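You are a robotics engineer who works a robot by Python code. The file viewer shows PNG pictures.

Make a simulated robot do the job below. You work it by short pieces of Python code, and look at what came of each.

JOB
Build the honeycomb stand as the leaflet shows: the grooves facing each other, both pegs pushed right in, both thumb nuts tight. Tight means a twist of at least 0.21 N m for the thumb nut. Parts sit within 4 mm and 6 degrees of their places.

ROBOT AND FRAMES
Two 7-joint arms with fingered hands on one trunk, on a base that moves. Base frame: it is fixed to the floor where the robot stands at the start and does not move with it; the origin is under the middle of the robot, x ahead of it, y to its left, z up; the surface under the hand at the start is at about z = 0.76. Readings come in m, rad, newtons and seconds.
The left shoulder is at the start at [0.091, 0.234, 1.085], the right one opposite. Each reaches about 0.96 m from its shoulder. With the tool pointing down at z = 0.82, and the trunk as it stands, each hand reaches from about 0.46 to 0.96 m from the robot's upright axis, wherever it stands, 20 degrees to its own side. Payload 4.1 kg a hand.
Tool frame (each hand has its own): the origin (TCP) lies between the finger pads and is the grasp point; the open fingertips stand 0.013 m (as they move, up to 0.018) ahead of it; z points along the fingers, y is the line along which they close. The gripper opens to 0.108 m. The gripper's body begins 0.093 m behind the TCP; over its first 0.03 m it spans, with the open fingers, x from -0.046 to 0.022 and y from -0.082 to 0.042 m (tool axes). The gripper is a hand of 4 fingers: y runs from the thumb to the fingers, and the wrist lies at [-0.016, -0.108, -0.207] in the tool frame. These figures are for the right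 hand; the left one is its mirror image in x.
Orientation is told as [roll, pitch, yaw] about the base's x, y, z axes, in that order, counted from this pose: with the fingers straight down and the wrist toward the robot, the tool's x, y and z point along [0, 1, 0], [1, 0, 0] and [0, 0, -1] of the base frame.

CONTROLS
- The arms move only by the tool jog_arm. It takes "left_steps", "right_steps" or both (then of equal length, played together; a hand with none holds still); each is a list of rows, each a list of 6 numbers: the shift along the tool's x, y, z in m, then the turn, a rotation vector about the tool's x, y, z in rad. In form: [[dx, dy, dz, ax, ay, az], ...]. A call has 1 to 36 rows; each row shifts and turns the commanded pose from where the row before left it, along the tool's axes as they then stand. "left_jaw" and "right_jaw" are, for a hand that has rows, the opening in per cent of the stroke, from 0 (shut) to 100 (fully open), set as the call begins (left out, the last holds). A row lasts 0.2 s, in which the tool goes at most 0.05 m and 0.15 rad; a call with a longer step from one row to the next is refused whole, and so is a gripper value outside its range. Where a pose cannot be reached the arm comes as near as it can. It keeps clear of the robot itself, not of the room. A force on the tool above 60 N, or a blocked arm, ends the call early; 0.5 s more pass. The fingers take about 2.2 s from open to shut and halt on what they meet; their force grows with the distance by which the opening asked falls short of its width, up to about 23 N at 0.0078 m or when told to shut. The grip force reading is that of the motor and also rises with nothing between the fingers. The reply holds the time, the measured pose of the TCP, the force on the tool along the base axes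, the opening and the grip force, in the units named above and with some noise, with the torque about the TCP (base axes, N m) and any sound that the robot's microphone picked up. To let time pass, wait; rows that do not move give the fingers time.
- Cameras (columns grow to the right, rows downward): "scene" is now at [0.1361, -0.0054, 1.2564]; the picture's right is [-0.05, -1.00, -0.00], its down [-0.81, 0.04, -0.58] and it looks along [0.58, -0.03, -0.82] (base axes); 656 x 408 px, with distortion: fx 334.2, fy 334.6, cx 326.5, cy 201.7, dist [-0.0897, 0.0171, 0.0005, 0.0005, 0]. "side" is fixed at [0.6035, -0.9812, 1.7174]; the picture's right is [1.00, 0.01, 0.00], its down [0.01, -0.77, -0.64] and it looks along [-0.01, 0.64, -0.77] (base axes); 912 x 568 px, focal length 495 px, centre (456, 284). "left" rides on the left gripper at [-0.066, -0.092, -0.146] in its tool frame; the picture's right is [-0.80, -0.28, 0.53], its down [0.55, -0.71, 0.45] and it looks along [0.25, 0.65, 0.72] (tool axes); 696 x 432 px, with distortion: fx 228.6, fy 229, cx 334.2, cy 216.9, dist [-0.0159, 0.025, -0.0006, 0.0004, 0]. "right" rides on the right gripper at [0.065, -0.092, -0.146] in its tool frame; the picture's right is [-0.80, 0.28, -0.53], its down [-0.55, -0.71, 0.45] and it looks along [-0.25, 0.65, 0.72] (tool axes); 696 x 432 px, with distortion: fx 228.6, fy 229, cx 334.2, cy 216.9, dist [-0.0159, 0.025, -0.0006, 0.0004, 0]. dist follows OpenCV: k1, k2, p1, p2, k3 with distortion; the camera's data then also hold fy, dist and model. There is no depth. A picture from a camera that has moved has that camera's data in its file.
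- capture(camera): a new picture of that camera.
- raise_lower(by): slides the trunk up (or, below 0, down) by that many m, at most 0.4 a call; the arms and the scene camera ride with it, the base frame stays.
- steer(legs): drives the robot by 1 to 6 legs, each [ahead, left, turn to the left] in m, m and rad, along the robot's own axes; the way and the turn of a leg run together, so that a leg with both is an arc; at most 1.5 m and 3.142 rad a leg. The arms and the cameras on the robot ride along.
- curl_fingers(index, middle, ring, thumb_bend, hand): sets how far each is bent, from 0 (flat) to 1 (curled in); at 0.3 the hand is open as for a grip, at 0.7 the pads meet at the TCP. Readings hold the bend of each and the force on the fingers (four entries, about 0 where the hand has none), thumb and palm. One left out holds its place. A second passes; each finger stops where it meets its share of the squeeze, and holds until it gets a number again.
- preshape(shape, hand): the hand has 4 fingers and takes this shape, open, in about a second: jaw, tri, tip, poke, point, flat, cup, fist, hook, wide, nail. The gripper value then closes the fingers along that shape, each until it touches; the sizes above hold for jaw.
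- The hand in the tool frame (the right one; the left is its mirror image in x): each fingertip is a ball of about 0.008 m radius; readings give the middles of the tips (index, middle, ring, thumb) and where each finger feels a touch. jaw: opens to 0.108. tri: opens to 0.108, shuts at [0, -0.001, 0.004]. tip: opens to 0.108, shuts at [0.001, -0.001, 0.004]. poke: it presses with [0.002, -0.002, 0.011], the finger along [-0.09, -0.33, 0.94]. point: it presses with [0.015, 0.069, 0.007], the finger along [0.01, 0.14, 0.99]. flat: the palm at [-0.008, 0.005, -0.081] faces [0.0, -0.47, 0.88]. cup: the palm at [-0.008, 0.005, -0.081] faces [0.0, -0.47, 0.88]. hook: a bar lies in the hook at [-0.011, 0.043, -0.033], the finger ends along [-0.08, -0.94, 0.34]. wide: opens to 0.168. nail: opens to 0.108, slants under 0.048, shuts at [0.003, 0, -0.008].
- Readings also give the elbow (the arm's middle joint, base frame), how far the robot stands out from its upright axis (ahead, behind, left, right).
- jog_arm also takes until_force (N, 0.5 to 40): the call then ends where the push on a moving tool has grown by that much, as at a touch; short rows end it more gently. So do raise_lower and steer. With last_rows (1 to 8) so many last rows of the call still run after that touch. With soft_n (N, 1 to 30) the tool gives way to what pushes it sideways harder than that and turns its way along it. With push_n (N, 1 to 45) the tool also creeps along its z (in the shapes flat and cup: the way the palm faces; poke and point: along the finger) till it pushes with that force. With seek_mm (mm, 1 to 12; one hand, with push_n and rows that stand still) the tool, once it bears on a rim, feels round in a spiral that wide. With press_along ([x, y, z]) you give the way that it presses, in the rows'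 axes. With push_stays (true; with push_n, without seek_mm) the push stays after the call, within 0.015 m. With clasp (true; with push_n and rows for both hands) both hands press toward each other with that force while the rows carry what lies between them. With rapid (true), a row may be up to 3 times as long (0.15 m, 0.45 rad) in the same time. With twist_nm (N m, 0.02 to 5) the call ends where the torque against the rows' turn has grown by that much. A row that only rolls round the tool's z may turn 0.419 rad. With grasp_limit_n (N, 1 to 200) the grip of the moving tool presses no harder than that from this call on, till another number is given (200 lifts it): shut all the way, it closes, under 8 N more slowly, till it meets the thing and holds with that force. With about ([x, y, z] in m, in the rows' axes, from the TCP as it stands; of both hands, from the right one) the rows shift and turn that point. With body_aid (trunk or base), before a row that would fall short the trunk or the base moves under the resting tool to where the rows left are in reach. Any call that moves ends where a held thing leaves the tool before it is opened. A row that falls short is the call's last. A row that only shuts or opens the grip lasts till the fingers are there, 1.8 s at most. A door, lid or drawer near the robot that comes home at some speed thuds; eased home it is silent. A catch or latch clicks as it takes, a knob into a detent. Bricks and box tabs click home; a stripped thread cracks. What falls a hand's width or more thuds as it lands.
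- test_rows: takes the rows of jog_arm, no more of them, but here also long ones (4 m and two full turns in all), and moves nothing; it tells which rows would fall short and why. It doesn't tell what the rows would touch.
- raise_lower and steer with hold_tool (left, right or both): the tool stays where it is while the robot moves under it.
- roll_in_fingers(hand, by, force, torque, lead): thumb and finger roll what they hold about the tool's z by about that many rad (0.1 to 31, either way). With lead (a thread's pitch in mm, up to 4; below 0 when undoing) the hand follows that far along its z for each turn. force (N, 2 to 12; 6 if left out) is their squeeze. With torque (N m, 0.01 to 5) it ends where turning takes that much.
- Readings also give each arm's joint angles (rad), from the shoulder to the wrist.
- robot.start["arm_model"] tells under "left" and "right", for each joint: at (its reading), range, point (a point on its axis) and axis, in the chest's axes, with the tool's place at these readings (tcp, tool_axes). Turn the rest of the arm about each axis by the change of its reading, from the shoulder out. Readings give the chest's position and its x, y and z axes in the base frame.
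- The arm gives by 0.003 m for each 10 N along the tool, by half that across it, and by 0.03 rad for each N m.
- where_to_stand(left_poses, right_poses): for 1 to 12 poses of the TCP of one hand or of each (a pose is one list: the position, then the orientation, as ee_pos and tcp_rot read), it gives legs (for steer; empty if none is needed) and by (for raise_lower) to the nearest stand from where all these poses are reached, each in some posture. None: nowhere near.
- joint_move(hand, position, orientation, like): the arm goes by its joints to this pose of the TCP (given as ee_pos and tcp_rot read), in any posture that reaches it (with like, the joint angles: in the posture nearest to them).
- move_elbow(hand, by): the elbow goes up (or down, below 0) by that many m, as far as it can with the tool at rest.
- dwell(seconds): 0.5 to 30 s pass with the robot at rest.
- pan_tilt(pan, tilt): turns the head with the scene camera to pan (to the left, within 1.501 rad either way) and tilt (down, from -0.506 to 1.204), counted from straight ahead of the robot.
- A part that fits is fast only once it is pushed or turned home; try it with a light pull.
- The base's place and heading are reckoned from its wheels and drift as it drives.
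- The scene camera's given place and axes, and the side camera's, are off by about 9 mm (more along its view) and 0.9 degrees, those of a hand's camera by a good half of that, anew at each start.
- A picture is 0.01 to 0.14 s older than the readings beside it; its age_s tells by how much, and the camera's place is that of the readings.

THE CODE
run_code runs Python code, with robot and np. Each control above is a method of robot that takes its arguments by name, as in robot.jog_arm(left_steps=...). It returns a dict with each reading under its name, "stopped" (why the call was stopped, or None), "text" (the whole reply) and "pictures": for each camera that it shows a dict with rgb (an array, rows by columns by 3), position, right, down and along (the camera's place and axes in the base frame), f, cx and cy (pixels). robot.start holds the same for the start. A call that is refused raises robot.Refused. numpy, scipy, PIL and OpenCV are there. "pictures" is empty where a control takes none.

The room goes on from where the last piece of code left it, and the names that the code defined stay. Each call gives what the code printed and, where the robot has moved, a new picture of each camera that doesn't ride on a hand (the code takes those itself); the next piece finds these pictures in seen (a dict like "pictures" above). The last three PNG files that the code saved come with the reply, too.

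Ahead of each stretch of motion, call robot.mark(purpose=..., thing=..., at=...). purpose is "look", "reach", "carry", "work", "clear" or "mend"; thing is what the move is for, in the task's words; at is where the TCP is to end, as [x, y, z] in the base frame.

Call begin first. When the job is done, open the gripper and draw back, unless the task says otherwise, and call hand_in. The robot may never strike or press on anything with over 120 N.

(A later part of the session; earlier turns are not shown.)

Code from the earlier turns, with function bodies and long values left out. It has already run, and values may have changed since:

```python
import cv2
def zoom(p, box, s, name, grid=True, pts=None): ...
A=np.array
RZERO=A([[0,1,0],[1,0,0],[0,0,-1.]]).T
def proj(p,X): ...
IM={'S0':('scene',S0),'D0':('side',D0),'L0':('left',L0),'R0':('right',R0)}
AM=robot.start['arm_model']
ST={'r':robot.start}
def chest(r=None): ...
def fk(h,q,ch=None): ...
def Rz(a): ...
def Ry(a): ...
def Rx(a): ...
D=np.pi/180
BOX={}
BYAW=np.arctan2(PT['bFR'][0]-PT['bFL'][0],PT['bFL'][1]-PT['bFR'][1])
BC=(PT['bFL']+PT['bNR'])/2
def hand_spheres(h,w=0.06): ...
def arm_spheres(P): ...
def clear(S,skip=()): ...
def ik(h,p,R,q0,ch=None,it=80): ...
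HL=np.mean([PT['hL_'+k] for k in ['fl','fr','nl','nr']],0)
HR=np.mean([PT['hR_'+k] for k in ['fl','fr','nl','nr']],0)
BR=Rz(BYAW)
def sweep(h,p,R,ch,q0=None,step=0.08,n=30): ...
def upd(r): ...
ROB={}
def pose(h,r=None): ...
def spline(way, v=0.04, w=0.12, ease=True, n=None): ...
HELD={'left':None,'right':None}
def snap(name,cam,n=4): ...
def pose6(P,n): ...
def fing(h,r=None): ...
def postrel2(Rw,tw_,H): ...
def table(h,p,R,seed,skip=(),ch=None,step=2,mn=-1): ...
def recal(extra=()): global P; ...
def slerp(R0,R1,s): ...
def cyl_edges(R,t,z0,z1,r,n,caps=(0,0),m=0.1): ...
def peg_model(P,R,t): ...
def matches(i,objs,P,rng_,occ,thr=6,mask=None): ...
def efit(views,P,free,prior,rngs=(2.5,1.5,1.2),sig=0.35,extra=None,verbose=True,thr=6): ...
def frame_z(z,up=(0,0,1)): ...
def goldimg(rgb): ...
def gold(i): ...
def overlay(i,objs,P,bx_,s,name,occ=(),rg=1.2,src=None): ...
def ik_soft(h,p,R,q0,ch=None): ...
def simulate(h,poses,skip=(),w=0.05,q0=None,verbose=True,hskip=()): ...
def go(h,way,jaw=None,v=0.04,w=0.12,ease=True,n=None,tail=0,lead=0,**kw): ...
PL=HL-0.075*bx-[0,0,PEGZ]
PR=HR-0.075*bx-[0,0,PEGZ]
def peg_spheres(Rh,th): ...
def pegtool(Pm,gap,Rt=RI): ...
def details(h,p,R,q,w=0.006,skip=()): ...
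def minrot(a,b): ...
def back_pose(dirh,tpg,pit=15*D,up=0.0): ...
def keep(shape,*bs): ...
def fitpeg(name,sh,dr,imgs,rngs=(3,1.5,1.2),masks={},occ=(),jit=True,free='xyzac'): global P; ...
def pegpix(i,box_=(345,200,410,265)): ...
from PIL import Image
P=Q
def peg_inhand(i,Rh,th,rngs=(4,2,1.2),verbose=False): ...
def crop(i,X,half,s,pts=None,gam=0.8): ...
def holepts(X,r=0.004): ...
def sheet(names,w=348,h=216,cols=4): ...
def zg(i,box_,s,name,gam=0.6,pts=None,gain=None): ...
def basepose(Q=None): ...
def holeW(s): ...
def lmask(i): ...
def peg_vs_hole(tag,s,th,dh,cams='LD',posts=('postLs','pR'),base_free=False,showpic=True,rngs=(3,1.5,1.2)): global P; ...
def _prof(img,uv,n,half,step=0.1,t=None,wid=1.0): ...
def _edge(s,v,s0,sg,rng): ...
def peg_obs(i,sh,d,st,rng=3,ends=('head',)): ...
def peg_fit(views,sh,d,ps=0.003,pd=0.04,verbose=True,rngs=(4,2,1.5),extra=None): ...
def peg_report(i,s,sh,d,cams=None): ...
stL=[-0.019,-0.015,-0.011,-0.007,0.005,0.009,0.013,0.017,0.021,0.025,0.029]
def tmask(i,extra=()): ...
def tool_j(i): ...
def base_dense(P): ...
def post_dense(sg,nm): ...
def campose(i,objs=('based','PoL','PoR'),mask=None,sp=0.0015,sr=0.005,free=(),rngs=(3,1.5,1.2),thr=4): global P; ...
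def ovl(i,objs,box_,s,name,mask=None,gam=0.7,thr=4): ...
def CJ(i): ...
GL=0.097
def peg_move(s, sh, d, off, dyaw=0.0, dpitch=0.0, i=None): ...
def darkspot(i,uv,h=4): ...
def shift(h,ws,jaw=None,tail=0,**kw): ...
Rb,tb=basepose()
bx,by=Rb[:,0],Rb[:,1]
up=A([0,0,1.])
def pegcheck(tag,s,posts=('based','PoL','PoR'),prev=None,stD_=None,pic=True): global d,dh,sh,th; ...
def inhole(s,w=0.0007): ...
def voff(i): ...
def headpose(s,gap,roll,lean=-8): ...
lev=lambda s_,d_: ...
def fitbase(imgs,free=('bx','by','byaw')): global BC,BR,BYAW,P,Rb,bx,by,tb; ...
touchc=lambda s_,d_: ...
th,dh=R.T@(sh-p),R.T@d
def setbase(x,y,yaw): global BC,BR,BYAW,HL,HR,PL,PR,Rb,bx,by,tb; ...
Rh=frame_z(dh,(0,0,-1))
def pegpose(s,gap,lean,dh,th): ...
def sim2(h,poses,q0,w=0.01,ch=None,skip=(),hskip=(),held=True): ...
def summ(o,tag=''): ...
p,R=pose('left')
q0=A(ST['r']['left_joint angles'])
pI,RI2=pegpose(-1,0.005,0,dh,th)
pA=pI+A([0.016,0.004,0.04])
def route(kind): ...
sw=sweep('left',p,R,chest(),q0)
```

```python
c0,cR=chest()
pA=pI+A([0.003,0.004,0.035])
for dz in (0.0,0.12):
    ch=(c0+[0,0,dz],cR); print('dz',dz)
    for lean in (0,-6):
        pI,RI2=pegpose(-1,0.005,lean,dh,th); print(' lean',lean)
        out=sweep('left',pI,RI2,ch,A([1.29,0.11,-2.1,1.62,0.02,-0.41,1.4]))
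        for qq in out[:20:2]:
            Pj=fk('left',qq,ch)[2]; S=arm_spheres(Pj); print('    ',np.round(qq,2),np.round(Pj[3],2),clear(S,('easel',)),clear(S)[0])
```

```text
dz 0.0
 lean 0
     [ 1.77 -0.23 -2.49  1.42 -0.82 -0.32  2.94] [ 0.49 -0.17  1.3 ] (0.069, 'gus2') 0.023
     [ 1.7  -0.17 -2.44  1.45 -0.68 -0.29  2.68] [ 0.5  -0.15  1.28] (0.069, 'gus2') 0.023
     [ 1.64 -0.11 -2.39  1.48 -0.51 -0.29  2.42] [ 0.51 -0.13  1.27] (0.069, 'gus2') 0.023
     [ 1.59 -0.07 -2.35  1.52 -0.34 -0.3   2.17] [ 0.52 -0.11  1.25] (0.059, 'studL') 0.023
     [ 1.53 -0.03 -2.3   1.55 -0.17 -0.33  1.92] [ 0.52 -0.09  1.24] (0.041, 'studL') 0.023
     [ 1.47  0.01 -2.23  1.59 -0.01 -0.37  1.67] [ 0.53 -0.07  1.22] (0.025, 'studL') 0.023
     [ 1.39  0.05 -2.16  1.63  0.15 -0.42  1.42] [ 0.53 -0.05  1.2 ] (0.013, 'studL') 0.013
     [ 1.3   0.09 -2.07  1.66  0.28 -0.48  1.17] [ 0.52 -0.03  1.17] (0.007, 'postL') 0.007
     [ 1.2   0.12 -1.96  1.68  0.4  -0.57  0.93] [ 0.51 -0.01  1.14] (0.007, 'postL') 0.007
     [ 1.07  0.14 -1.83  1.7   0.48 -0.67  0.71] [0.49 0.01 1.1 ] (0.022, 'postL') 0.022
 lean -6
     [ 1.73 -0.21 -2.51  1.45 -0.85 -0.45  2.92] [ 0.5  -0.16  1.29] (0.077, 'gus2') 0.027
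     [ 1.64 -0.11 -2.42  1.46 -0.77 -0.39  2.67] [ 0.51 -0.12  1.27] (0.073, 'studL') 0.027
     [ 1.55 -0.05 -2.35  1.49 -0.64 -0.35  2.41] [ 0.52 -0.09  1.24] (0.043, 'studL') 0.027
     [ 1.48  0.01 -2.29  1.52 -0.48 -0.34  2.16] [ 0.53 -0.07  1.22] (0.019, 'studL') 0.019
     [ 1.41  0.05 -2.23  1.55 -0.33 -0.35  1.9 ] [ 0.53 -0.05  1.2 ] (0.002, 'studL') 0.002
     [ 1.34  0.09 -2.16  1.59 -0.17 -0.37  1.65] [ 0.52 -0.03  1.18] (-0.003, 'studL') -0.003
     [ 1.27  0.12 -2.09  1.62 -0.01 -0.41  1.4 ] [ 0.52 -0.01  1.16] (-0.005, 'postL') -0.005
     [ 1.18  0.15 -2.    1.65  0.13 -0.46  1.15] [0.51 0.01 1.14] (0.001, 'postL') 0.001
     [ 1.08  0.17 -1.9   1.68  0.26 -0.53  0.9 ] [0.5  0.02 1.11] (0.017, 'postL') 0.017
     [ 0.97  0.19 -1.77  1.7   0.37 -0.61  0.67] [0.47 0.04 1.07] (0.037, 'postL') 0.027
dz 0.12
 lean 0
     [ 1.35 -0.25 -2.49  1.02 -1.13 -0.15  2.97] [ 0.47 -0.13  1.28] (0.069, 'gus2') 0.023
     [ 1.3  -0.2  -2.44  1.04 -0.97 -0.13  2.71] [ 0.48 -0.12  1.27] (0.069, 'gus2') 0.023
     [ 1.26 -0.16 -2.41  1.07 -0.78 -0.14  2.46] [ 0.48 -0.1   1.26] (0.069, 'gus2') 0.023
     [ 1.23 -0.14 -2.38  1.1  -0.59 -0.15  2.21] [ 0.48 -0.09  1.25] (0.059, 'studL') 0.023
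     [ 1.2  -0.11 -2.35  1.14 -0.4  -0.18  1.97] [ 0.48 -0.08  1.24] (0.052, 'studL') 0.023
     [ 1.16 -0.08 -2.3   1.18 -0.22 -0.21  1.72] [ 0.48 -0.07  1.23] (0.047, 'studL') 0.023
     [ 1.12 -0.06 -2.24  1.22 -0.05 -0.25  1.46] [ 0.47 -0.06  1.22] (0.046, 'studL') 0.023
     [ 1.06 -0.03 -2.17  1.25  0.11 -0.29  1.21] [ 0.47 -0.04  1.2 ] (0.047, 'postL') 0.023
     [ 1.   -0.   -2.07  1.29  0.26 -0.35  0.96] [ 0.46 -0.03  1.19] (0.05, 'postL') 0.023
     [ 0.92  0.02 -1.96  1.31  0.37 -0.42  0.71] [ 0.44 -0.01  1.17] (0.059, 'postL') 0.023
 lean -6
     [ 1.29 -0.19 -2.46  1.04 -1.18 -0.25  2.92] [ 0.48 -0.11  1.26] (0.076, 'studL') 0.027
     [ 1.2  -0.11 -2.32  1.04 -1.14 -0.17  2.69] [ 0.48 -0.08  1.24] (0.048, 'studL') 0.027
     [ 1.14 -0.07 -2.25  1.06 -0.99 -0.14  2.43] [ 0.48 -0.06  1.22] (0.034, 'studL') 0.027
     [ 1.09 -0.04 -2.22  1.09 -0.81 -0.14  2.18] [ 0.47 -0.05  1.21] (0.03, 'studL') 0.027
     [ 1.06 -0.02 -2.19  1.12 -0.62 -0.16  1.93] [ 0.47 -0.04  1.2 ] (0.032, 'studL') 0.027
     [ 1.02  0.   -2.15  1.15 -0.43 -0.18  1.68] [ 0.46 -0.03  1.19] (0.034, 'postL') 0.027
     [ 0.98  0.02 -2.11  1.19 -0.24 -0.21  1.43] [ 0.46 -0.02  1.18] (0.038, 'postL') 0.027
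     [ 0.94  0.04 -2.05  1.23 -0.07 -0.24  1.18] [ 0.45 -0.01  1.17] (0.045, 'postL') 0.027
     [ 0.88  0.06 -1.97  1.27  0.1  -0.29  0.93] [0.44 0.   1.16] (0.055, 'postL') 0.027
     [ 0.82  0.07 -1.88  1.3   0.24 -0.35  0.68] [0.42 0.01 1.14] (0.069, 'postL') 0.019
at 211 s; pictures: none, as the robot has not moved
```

```python
ch=(c0+[0,0,0.12],cR); pI,RI2=pegpose(-1,0.005,-3,dh,th); pA=pI+A([0.003,0.004,0.032])
p0_=p+[-0.015,0,0.022]; qs,_=ik_soft('left',p0_,R,q0); ps0=p0_+[0,0,0.12]
RT={'behind':[(A([0.755,0.0,0.965]),slerp(R,RI2,0.15)),(A([0.70,-0.17,0.99]),slerp(R,RI2,0.45)),(A([0.585,-0.29,0.97]),slerp(R,RI2,0.85)),(A([0.50,-0.345,0.90]),RI2),(A([0.466,-0.39,0.845]),RI2),(pA,RI2)],
'behind2':[(A([0.75,-0.02,0.98]),slerp(R,RI2,0.2)),(A([0.69,-0.19,1.01]),slerp(R,RI2,0.5)),(A([0.585,-0.30,0.98]),slerp(R,RI2,0.85)),(A([0.505,-0.345,0.90]),RI2),(A([0.468,-0.39,0.845]),RI2),(pA,RI2)],
'front':[(A([0.66,0.08,0.91]),slerp(R,RI2,0.3)),(A([0.53,0.015,0.88]),slerp(R,RI2,0.8)),(A([0.468,-0.07,0.845]),RI2),(A([0.47,-0.25,0.835]),RI2),(A([0.462,-0.36,0.83]),RI2),(pA,RI2)]}
for k,w_ in RT.items():
    ps=spline([(ps0,R)]+w_+[(pI,RI2)],0.028,0.1); o=sim2('left',ps,qs,ch=ch); summ(o,k)
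    if k=='behind2':
        for j,x in enumerate(o): print(j,np.round(ps[j][0],3),x[2],x[3],x[4],np.round(x[5],2))
```

```text
behind 29 arm (0.021, 'easel', 26) hand (0.01, 'easel', 26) held (0.002, 'base', 27) bad [] marg 0.45 dq 0.07 q [ 0.85  0.05 -1.9   1.31  0.33 -0.4   0.65] elb [0.43 0.   1.15]
behind2 29 arm (0.021, 'easel', 26) hand (0.01, 'easel', 26) held (0.002, 'base', 27) bad [] marg 0.46 dq 0.07 q [ 0.84  0.05 -1.89  1.32  0.34 -0.41  0.63] elb [0.43 0.   1.15]
0 [0.777 0.093 0.931] (0.126, 'wall') (0.018, 'wall') (0.051, 'wall') [0.42 0.29 1.27]
1 [0.773 0.074 0.942] (0.129, 'wall') (0.022, 'wall') (0.056, 'wall') [0.42 0.29 1.28]
2 [0.768 0.049 0.954] (0.133, 'wall') (0.025, 'wall') (0.064, 'wall') [0.42 0.29 1.28]
3 [0.762 0.025 0.965] (0.126, 'postL') (0.029, 'wall') (0.068, 'wall') [0.43 0.29 1.29]
4 [ 0.755 -0.     0.974] (0.118, 'postL') (0.033, 'wall') (0.069, 'wall') [0.44 0.28 1.29]
5 [ 0.749 -0.025  0.981] (0.108, 'studL') (0.038, 'wall') (0.071, 'wall') [0.44 0.28 1.29]
6 [ 0.741 -0.051  0.988] (0.098, 'studL') (0.043, 'wall') (0.073, 'wall') [0.45 0.27 1.3 ]
7 [ 0.734 -0.077  0.994] (0.091, 'studL') (0.047, 'studL') (0.075, 'wall') [0.46 0.26 1.3 ]
8 [ 0.726 -0.104  1.   ] (0.085, 'studL') (0.049, 'studL') (0.078, 'wall') [0.47 0.25 1.3 ]
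9 [ 0.717 -0.13   1.004] (0.081, 'studL') (0.056, 'studL') (0.082, 'wall') [0.48 0.24 1.3 ]
10 [ 0.707 -0.156  1.008] (0.079, 'studL') (0.066, 'studL') (0.088, 'wall') [0.48 0.22 1.3 ]
11 [ 0.696 -0.18   1.01 ] (0.078, 'studL') (0.067, 'studL') (0.094, 'wall') [0.49 0.21 1.3 ]
12 [ 0.683 -0.202  1.01 ] (0.077, 'studL') (0.067, 'studL') (0.102, 'wall') [0.5  0.2  1.31]
13 [ 0.667 -0.223  1.007] (0.076, 'studL') (0.068, 'studL') (0.113, 'wall') [0.5  0.19 1.31]
14 [ 0.648 -0.244  1.003] (0.074, 'studL') (0.07, 'studL') (0.109, 'postR') [0.51 0.18 1.31]
15 [ 0.628 -0.264  0.997] (0.074, 'studL') (0.075, 'studL') (0.094, 'postR') [0.51 0.16 1.31]
16 [ 0.608 -0.282  0.99 ] (0.074, 'studL') (0.061, 'postR') (0.081, 'postR') [0.52 0.15 1.3 ]
17 [ 0.589 -0.297  0.982] (0.076, 'studL') (0.046, 'postR') (0.074, 'postR') [0.52 0.14 1.3 ]
18 [ 0.57  -0.309  0.971] (0.073, 'studL') (0.035, 'postR') (0.071, 'postR') [0.52 0.12 1.3 ]
19 [ 0.551 -0.319  0.954] (0.064, 'studL') (0.03, 'postR') (0.072, 'postR') [0.52 0.11 1.28]
20 [ 0.532 -0.328  0.934] (0.053, 'studL') (0.022, 'postR') (0.064, 'postR') [0.51 0.1  1.27]
21 [ 0.515 -0.338  0.913] (0.045, 'studL') (0.022, 'postR') (0.054, 'postR') [0.51 0.09 1.25]
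22 [ 0.5   -0.35   0.893] (0.042, 'studL') (0.031, 'easel') (0.041, 'postR') [0.5  0.08 1.24]
23 [ 0.488 -0.365  0.874] (0.045, 'studL') (0.019, 'easel') (0.03, 'postR') [0.49 0.06 1.22]
24 [ 0.476 -0.381  0.855] (0.047, 'postL') (0.018, 'easel') (0.028, 'postR') [0.48 0.05 1.2 ]
25 [ 0.461 -0.397  0.838] (0.037, 'easel') (0.014, 'easel') (0.029, 'base') [0.46 0.03 1.18]
26 [ 0.445 -0.412  0.821] (0.021, 'easel') (0.01, 'easel') (0.012, 'base') [0.45 0.01 1.17]
27 [ 0.443 -0.416  0.801] (0.021, 'easel') (0.018, 'easel') (0.002, 'base') [0.44 0.01 1.16]
28 [ 0.442 -0.417  0.788] (0.024, 'easel') (0.017, 'table') (0.002, 'base') [0.43 0.   1.15]
front 33 arm (0.02, 'easel', 31) hand (0.01, 'easel', 30) held (0.001, 'base', 31) bad [] marg 0.44 dq 0.08 q [ 0.93  0.03 -2.    1.29  0.2  -0.34  0.9 ] elb [ 0.45 -0.01  1.17]
at 211 s; pictures: none, as the robot has not moved
```

```python
r=go('left',[(p+[-0.003,0,0.01],R),(p0_,R)],v=0.008); fing('left')
if r['stopped'] is None:
    r=upd(robot.raise_lower(by=0.12)); print(r['stopped'],r['left_ee_pos'],r['right_ee_pos'],r['chest position']); fing('left')
snap('L67','left',4); zoom(IM['L67'][1],(270,170,420,320),5,'a.png')
```

```text
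go left 6 rows; stopped None err [-0.4  1.3 -1. ] [0. 0. 0.] F [0.2, 0.2, -1.3] w 0.0007 q [0.817, 0.916, -1.396, 1.525, 0.372, -0.766, 1.442] elb [0.4093, 0.2964, 1.1464]  clr (0.09, 'comb0')
   tips [[-0.0089, 0.0103, 0.0051], [0.0112, 0.0074, 0.0015], [0.0268, -0.0068, -0.0145], [-0.0024, -0.0032, 0.0014]] 
   touch [None, [0.0108, 0.0044, -0.0035], [0.0267, 0.0004, -0.0086], [-0.0016, 0.0015, -0.0057]] ff [0.0, 2.4, 1.2, 0.0, 1.0, 0.1] w 0.0007 g 2.1 F [0.2, 0.2, -1.3] T [0.04, 0.03, -0.02]
None [0.7794, 0.1039, 0.9228] [0.6001, -0.6595, 1.1182] [0.0835, -0.1926, 1.4146]
   tips [[-0.0089, 0.0103, 0.0051], [0.0113, 0.007, 0.0025], [0.0268, -0.0068, -0.0145], [-0.0024, -0.0032, 0.0014]] 
   touch [None, [0.0108, 0.0058, -0.0034], [0.0275, 0.0007, -0.0082], [-0.0011, 0.002, -0.0057]] ff [0.0, 2.3, 1.2, 0.1, 1.0, 0.0] w 0.0006 g 1.9 F [-0.4, -0.6, -0.3] T [0.02, 0.0, 0.01]
at 214 s; pictures: scene, side, a.png
```

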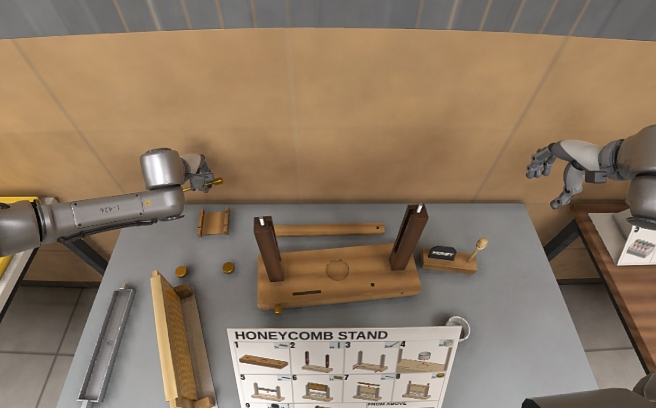

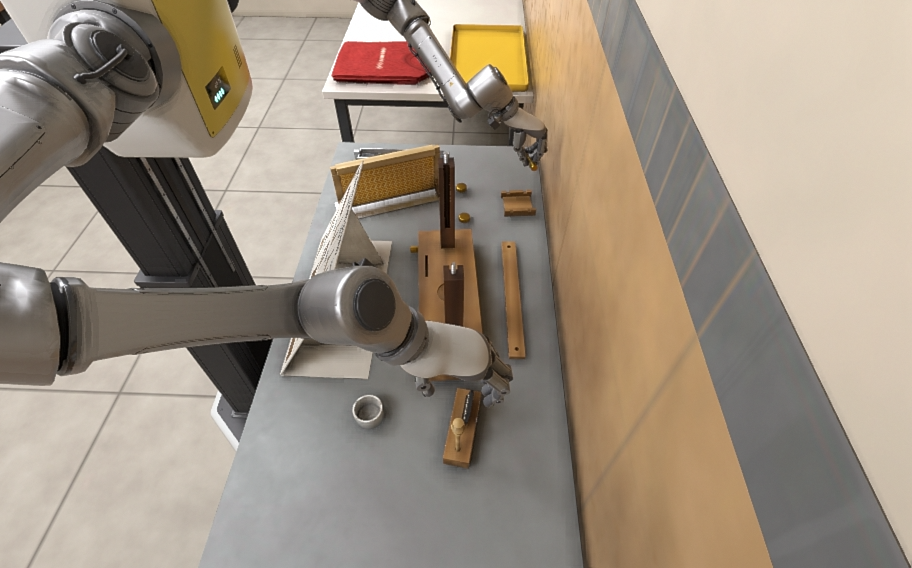

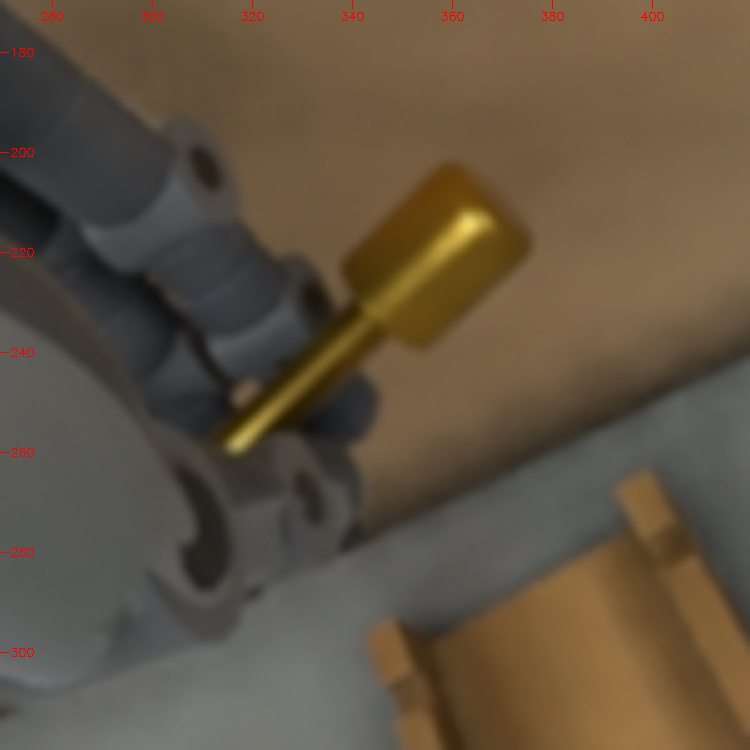

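```python
r=upd(robot.curl_fingers(middle=0.68,hand='left')); print(r['left_bend']); fing('left')
snap('L68','left',6)
a=IM['L67'][1]['rgb'][170:320,270:420]; b=IM['L68'][1]['rgb'][170:320,270:420]
Image.fromarray(cv2.resize(np.hstack([a,b]),None,fx=5,fy=5,interpolation=cv2.INTER_CUBIC)).save('a.png')
```

```text
[0.69, 0.68, 0.76, 0.71]
   tips [[-0.0092, 0.0074, 0.0048], [0.0113, 0.012, 0.0024], [0.0275, -0.0056, -0.0117], [-0.0019, -0.0049, 0.0028]] 
   touch [[-0.0085, 0.0049, -0.0035], None, None, [-0.0033, 0.0007, -0.0027]] ff [1.0, 0.2, 0.3, 0.1, 1.3, 0.1] w 0.0001 g 1.3 F [0.22, 0.0, -1.02] T [0.0, 0.0, 0.0]
at 215 s; pictures: scene, side, a.png
```

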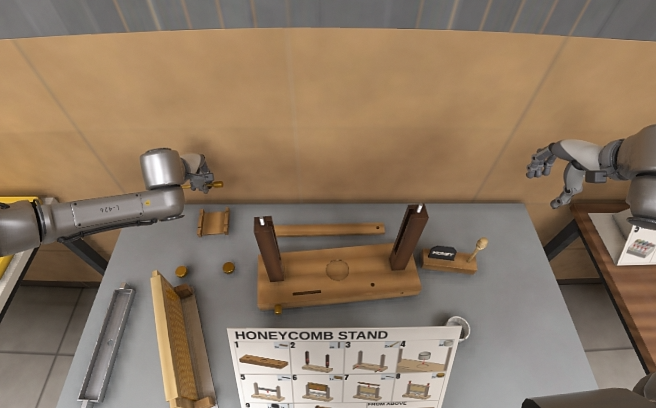

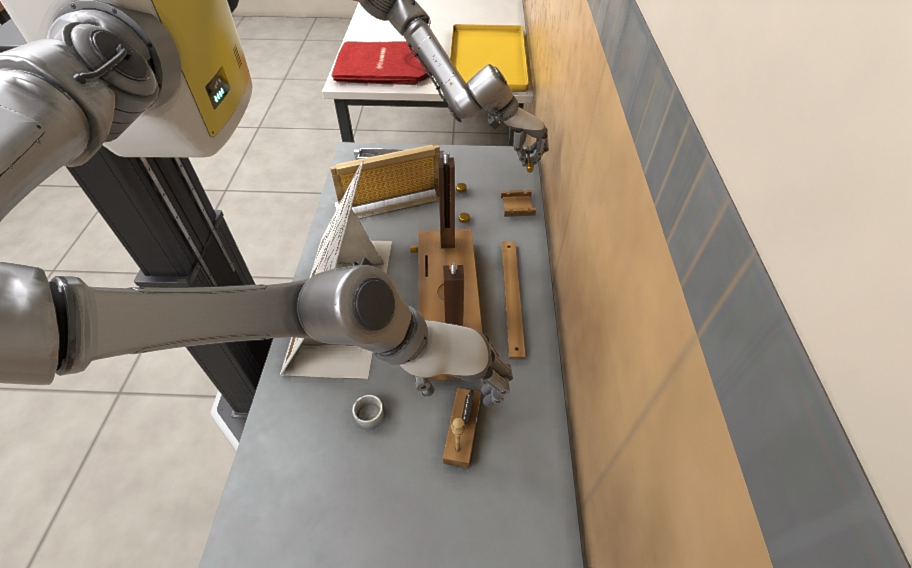

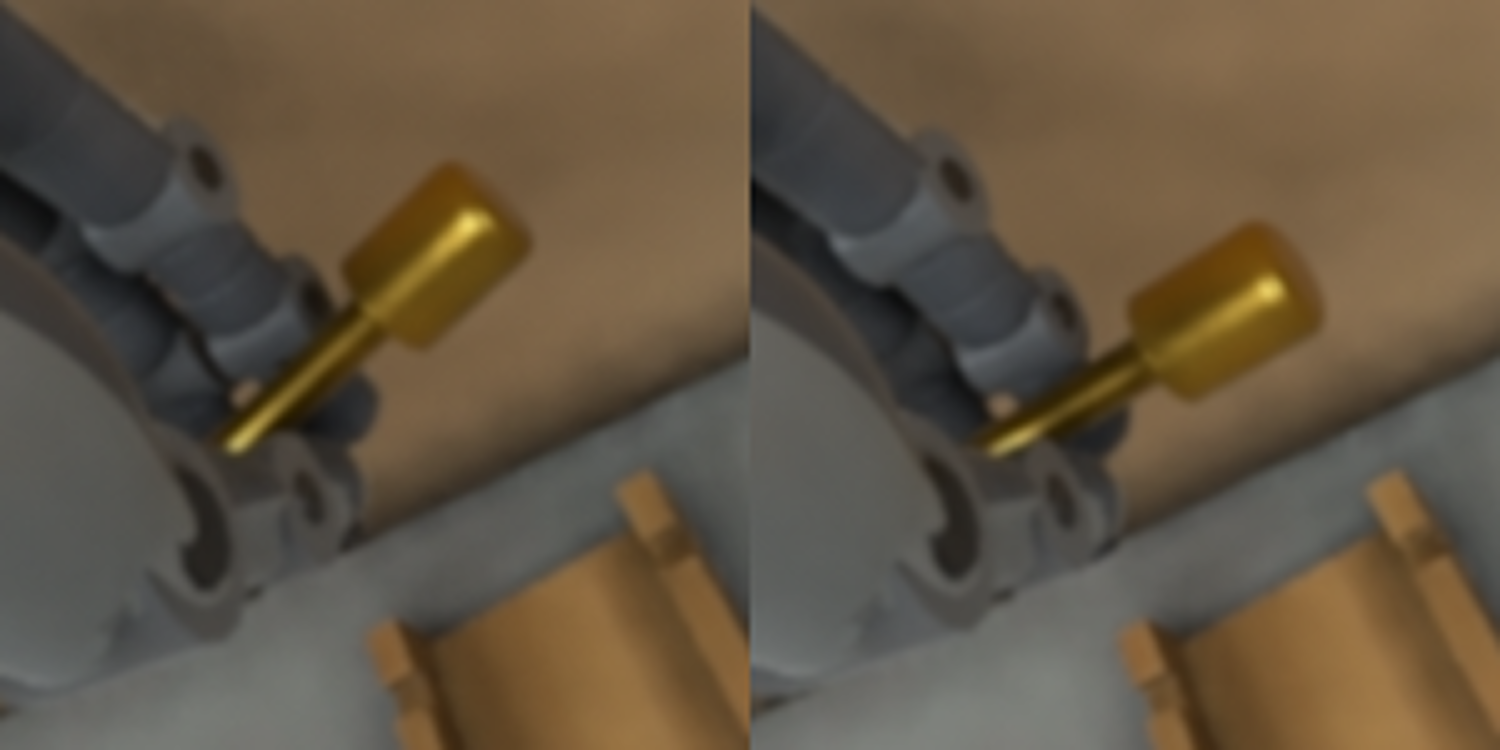

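```python
snap('D68','side',8); snap('S68','scene',8)
p,R=tool_j('L68'); th=A([-0.027,0.001,-0.008]); dh=A([1,0.03,0.08]); dh/=np.linalg.norm(dh)
tc=lambda s_,d_:list((R.T@(s_+d_*0.021-p)-[0,0.0028,-0.0058])[1:]/0.001)
for V in ({'L68':(stL[:4]+[0.005,0.009,0.013,0.017,0.021],('head',))},):
    sh,d=peg_fit(V,p+R@th,R@dh,ps=0.003,pd=0.08,extra=tc); peg_report('L68',-1,sh,d,['L68','S68'])
th,dh=R.T@(sh-p),R.T@d
```

```text
L68 res px [-0.09, 0.02, 0.04, 0.04, 0.07, 0.15, -1.03, -0.12, 0.14, -0.01] radii [(-19, np.float64(8.75)), (-15, np.float64(8.78)), (-11, np.float64(8.76)), (-7, np.float64(8.72)), (5, np.float64(3.69)), (9, np.float64(3.66)), (13, np.float64(3.99)), (17, np.float64(3.51)), (21, np.float64(3.69))]
tip - hole (base axes, mm) [304.9 567.4 130.7] dir [ 0.088  0.994 -0.072]  in hand: sh [-29.8   0.7  -7. ] dir [0.994 0.082 0.066] tip [66.6  8.6 -0.5]
at 215 s; pictures: a.png
```

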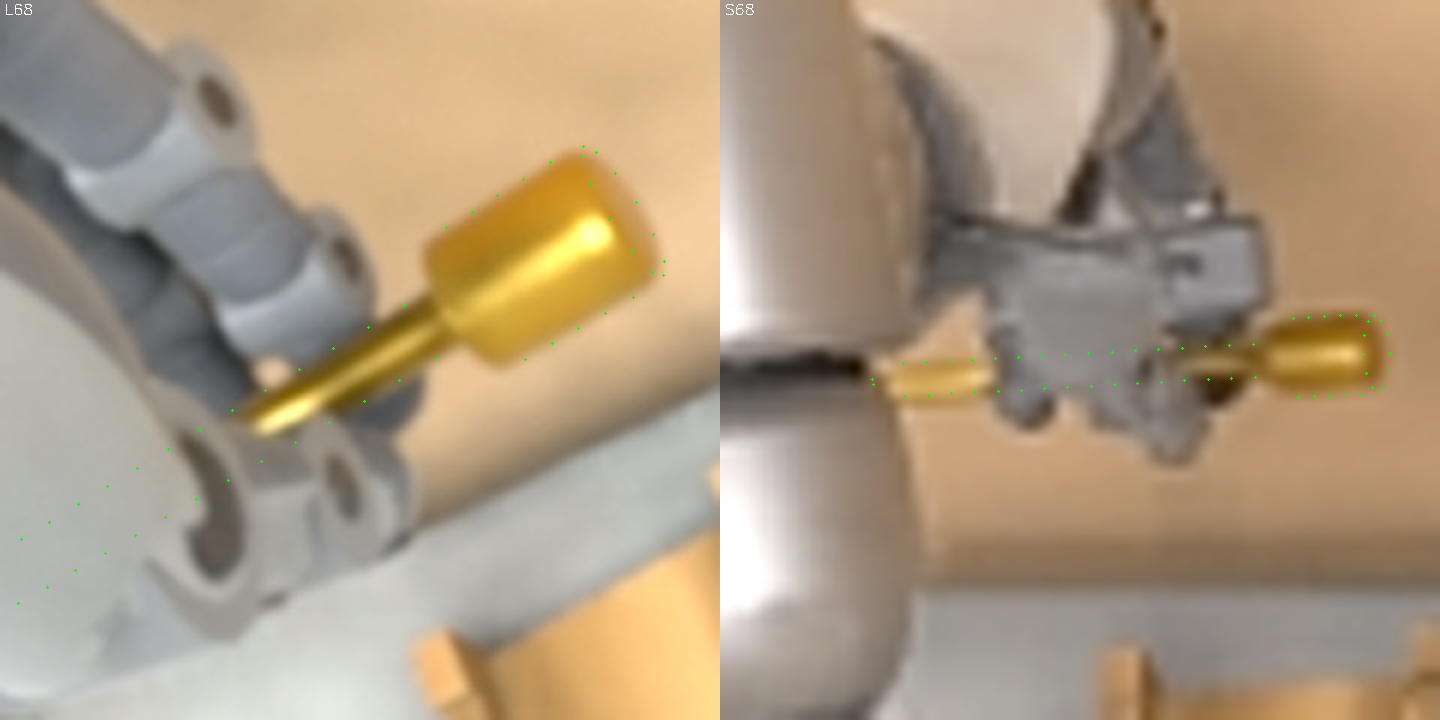

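```python
r=upd(robot.curl_fingers(middle=0.693,ring=0.787,hand='left')); print(r['left_bend']); fing('left')
snap('L69','left',6); snap('S69','scene',8)
p,R=tool_j('L69')
sh,d=peg_fit({'L69':(stL[:4]+[0.005,0.009,0.013,0.017,0.021],('head',))},p+R@th,R@dh,ps=0.003,pd=0.08,extra=tc,rngs=(7,5,3,1.5)); peg_report('L69',-1,sh,d,['L69','S69'])
```

```text
[0.7, 0.7, 0.78, 0.71]
   tips [[-0.0083, 0.0076, 0.0037], [0.0096, 0.0077, 0.0042], [0.0266, -0.0092, -0.016], [-0.0017, -0.005, 0.0018]] 
   touch [[-0.0077, 0.0048, -0.002], [0.0104, 0.0063, -0.0033], None, [-0.0027, 0.0, -0.0028]] ff [2.2, 0.4, 0.3, 0.0, 2.4, 0.0] w 0.0 g 2.9 F [-0.12, -0.28, -0.87] T [0.02, -0.01, 0.0]
  L69 res px [-0.08, -0.03, 0.01, 0.03, 0.17, 0.32, -0.06, -0.12, -0.07, 0.0] radii [(-19, np.float64(8.5)), (-15, np.float64(8.52)), (-11, np.float64(8.54)), (-7, np.float64(8.55)), (5, np.float64(3.6)), (9, np.float64(3.68)), (13, np.float64(3.42)), (17, np.float64(3.69)), (21, np.float64(3.79))]
tip - hole (base axes, mm) [306.7 567.6 131.8] dir [ 0.108  0.992 -0.058]  in hand: sh [-29.5   0.5  -6.8] dir [0.993 0.102 0.053] tip [66.9 10.4 -1.6]
at 216 s; pictures: scene, side, a.png
```

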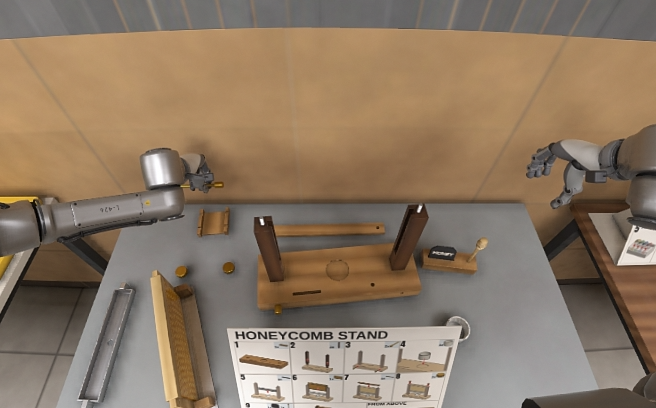

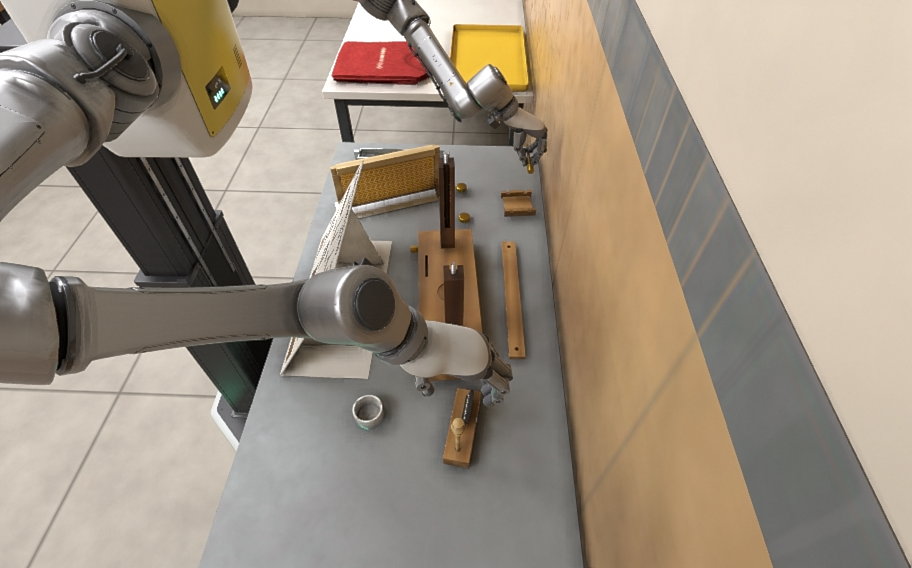

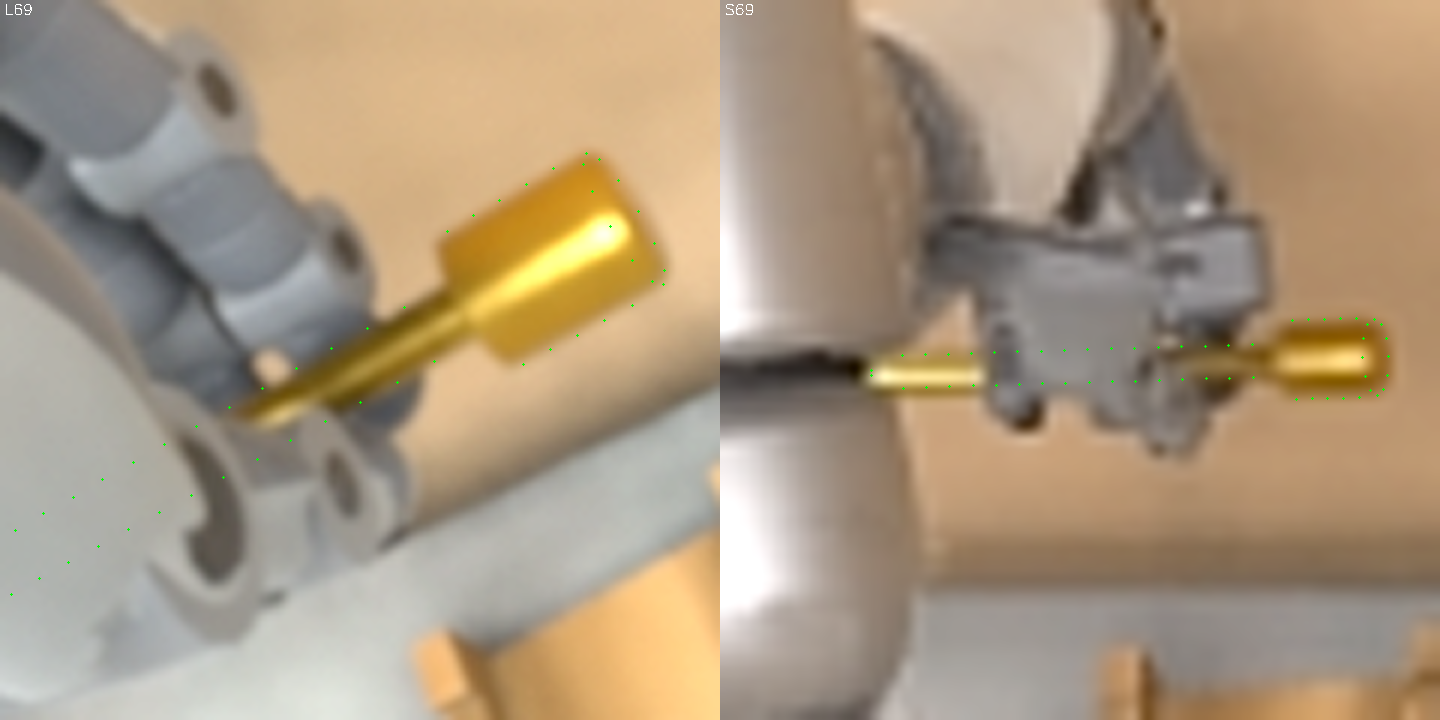

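```python
dh=A([1,0.043,-0.04]); dh/=np.linalg.norm(dh); th=A([-0.0297,0.0022,-0.0044]); Rh=frame_z(dh,(0,0,-1)); HELD['left']=peg_spheres(Rh,th)
p,R=pose('left'); q0=A(ST['r']['left_joint angles']); vo=A([0.0006,-0.003,-0.0018])
pI,RI2=pegpose(-1,0.005,-3,dh,th); Rr=BR@Ry(4*D)@BR.T@RI2; pA=pI+A([0.003,0.003,0.034])
way=[(A([0.75,-0.02,0.98]),slerp(R,Rr,0.2)),(A([0.69,-0.19,1.01]),slerp(R,Rr,0.5)),(A([0.575,-0.295,0.98]),slerp(R,Rr,0.85)),(A([0.495,-0.34,0.90]),Rr),(A([0.463,-0.385,0.848]),Rr),(pA,Rr)]
ps=spline([(p,R)]+way,0.026,0.09); o=sim2('left',ps+spline([(pA,Rr),(pI,RI2)],0.008),q0); summ(o)
if min(x[2][0] for x in o)>0.018 and min(x[3][0] for x in o)>0.012:
    r=go('left',[(a-vo*min(1,k/4),b) for k,(a,b) in enumerate(way)],v=0.026,w=0.09,tail=1); fing('left')
    snap('L70','left',6); snap('D70','side',8); snap('S70','scene',6)
    Image.fromarray(cv2.resize(IM['L70'][1]['rgb'],None,fx=2,fy=2,interpolation=cv2.INTER_CUBIC)).save('a.png')
```

```text
37 arm (0.026, 'easel', 36) hand (0.017, 'wall', 0) held (0.0, 'base', 32) bad [] marg 0.46 dq 0.07 q [ 0.83  0.06 -1.85  1.32  0.42 -0.41  0.62] elb [0.43 0.01 1.14]
  go left 31 rows; stopped None err [-0.6 -0.6  1.2] [0.1 0.  0.1] F [-0.4, -1.2, 0.0] w 0.0008 q [0.911, 0.12, -1.845, 1.456, 0.517, -0.431, 0.653] elb [0.4526, 0.0182, 1.1693]  clr (0.037, 'easel')
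   tips [[-0.0099, 0.0086, 0.0047], [0.0097, 0.0086, 0.0047], [0.0266, -0.0092, -0.016], [-0.0022, -0.0049, 0.0031]] 
   touch [[-0.0089, 0.0049, -0.0028], [0.0092, 0.007, -0.0027], None, [-0.0025, 0.0001, -0.0038]] ff [1.4, 0.5, 0.3, 0.1, 1.7, 0.0] w 0.0008 g 2.1 F [-0.4, -1.2, 0.0] T [0.0, 0.05, 0.02]
at 223 s; pictures: scene, side, a.png
```

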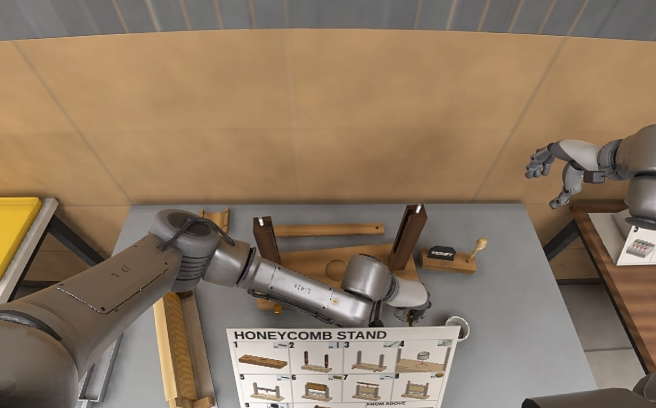

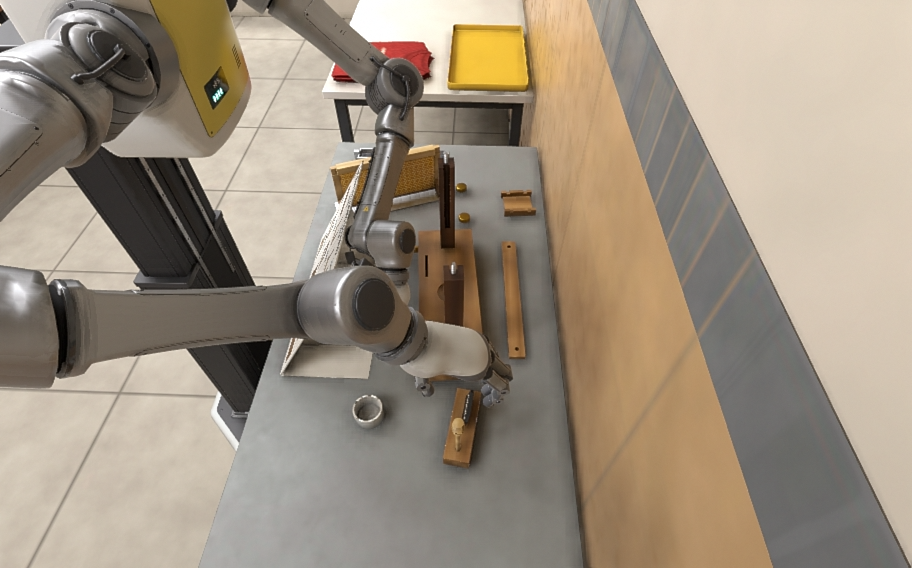

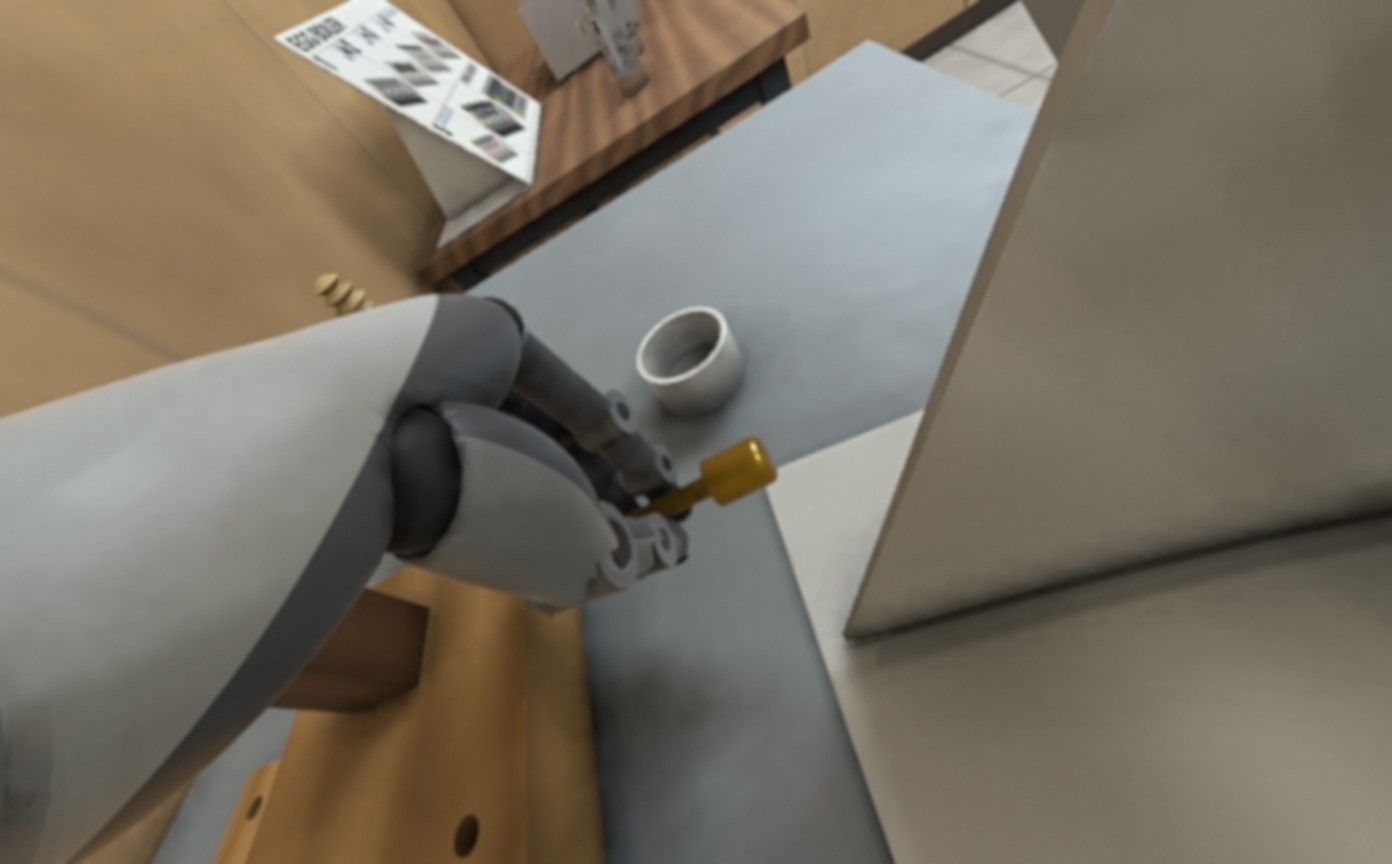

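```python
def armpts(i,h='left'):
    r=ROB[i]; Pj=fk(h,r[h+'_joint angles'],chest(r))[2]; return Pj
Pj=armpts('D70'); print(Pj)
c,hf,Re=BOX['easel']; print(c,hf,Re)
top=[c+Re@A([sx*hf[0],y,hf[2]]) for sx in(-1,1) for y in np.linspace(-hf[1],hf[1],15)]
zg('D70',(300,140,440,320),6,'a.png',gam=1.0,pts=np.r_[proj(CJ('D70'),A(top)),proj(CJ('D70'),Pj[3:])])
zg('S70',(300,240,460,345),8,'b.png',gam=0.8,pts=np.r_[proj(CJ('S70'),A(top)),proj(CJ('S70'),Pj[3:]),proj(CJ('S70'),holeW(-1))])
```

```text
[[ 0.1477 -0.0281  1.4174]
 [ 0.1649  0.043   1.4256]
 [ 0.2542  0.0438  1.3534]
 [ 0.4532  0.0181  1.1729]
 [ 0.4563 -0.0699  1.1066]
 [ 0.4659 -0.2884  1.0242]
 [ 0.4652 -0.3239  0.9822]]
[ 0.2965 -0.243   0.894 ] [0.003 0.211 0.151] [[ 0.8598  0.026   0.5099]
 [-0.0224  0.9997 -0.0133]
 [-0.5101  0.      0.8601]]
at 223 s; pictures: a.png, b.png
```

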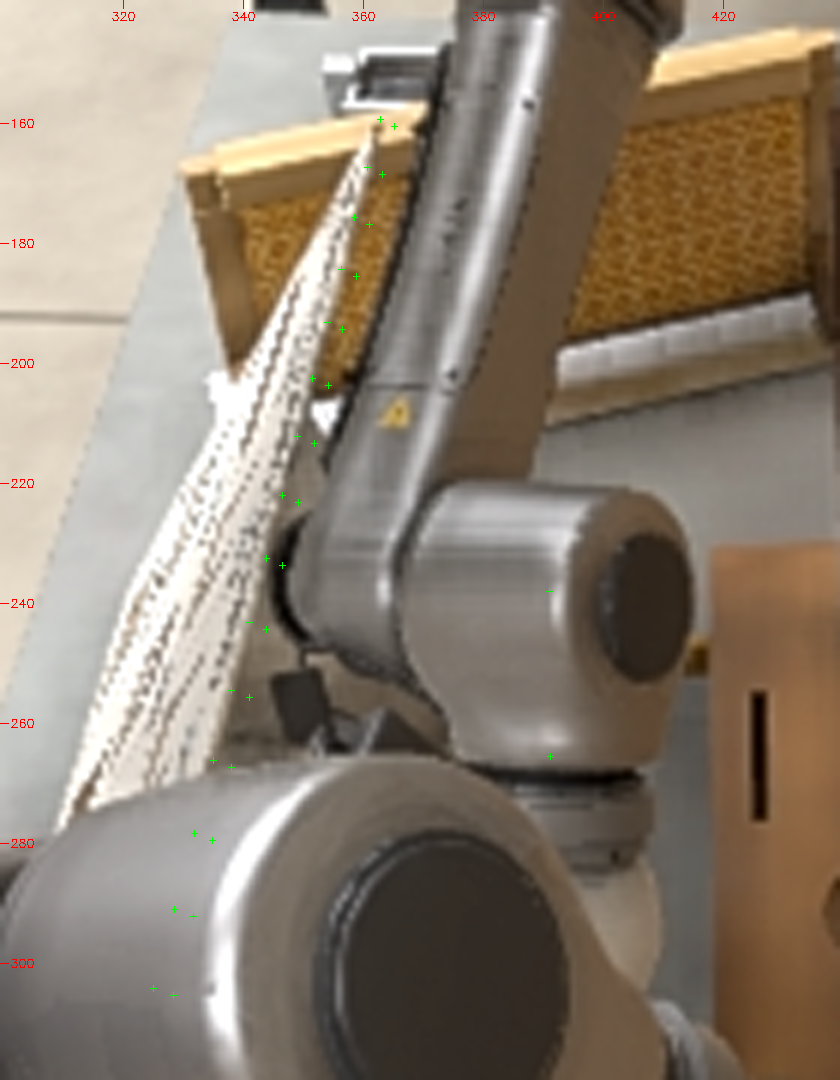

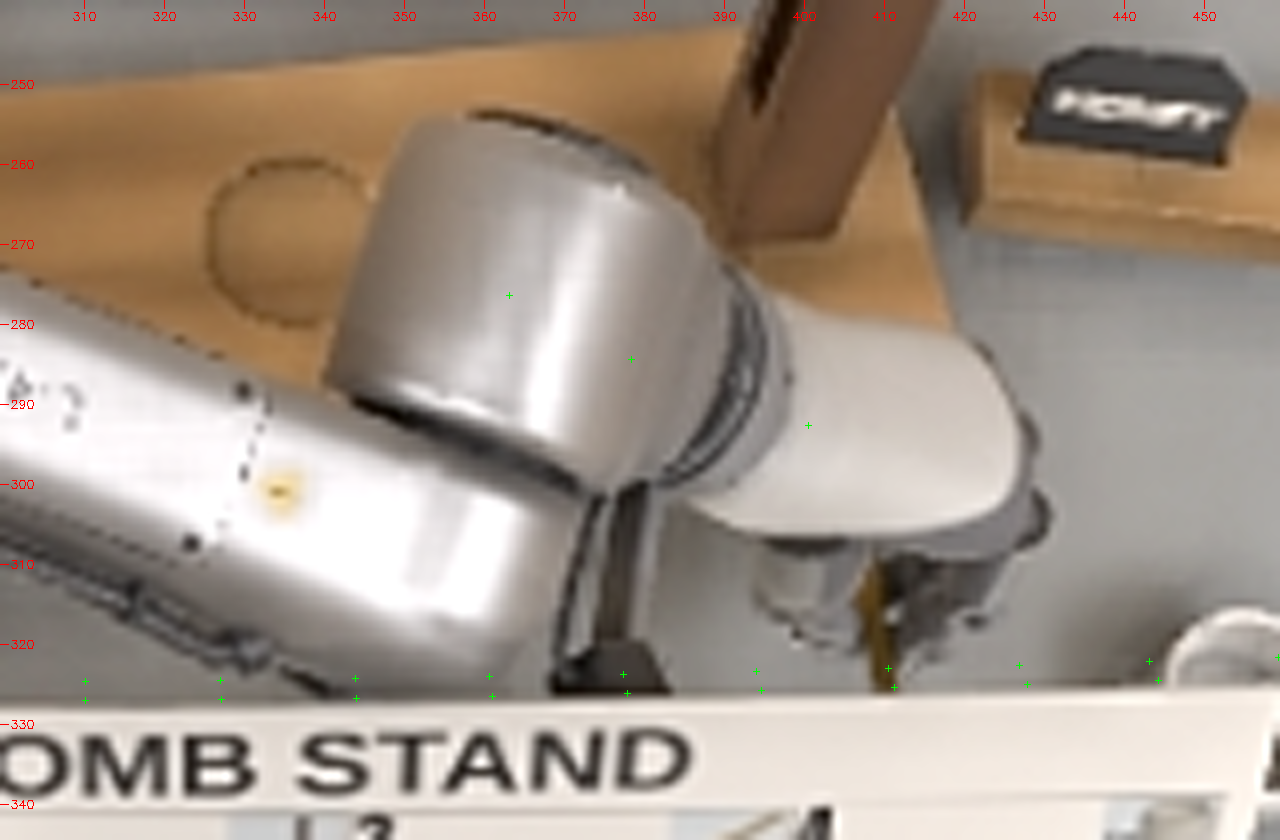

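```python
r=ROB['D70']; pp,RR,Pj,Ax=fk('left',r['left_joint angles'],chest(r)); print(Ax)
a6=Ax[5]*np.sign(Ax[5][0]); qd,qs=CJ('D70'),CJ('S70')
for s in (-0.10,-0.09,-0.08,-0.045,0,0.04,0.05): print(s,proj(qd,Pj[5]+a6*s)[0].round(1),proj(qs,Pj[5]+a6*s)[0].round(1),np.round(Pj[5]+a6*s,3))
u=np.cross(a6,up); u/=np.linalg.norm(u); v=np.cross(a6,u)
def ringp(c,r_,u,v,n=20): return A([c+r_*(np.cos(a)*u+np.sin(a)*v) for a in np.linspace(0,6.283,n,endpoint=False)])
pts=np.r_[ringp(Pj[5]+a6*0.04,0.035,u,v),ringp(Pj[5]-a6*0.035,0.04,u,v),ringp(Pj[5]-a6*0.08,0.034,u,v)]
zg('D70',(300,60,450,290),5,'a.png',gam=1.0,pts=np.r_[proj(qd,pts),proj(qd,Pj[3:])])
zg('S70',(150,200,460,345),4,'b.png',gam=0.8,pts=np.r_[proj(qs,pts),proj(qs,Pj[3:])])
```

```text
[[-0.0011 -0.9549 -0.297 ]
 [ 0.6118 -0.2355  0.7551]
 [-0.778  -0.007   0.6282]
 [-0.5503  0.4898 -0.6762]
 [ 0.2119  0.8653  0.4544]
 [-0.8776  0.373  -0.3013]
 [ 0.0127  0.6462  0.7631]]
-0.1 [352.1 235.3] [346.3 327.4] [ 0.378 -0.251  0.994]
-0.09 [355.8 235.6] [348.  322.1] [ 0.387 -0.255  0.997]
-0.08 [359.6 235.9] [349.8 316.9] [ 0.396 -0.259  1.   ]
-0.045 [373.1 236.8] [355.8 298.9] [ 0.426 -0.272  1.011]
0 [391.1 238.1] [363.2 276.4] [ 0.466 -0.288  1.024]
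0.04 [407.8 239.3] [369.6 257. ] [ 0.501 -0.303  1.036]
0.05 [412.1 239.6] [371.1 252.3] [ 0.51  -0.307  1.039]
at 223 s; pictures: a.png, b.png
```

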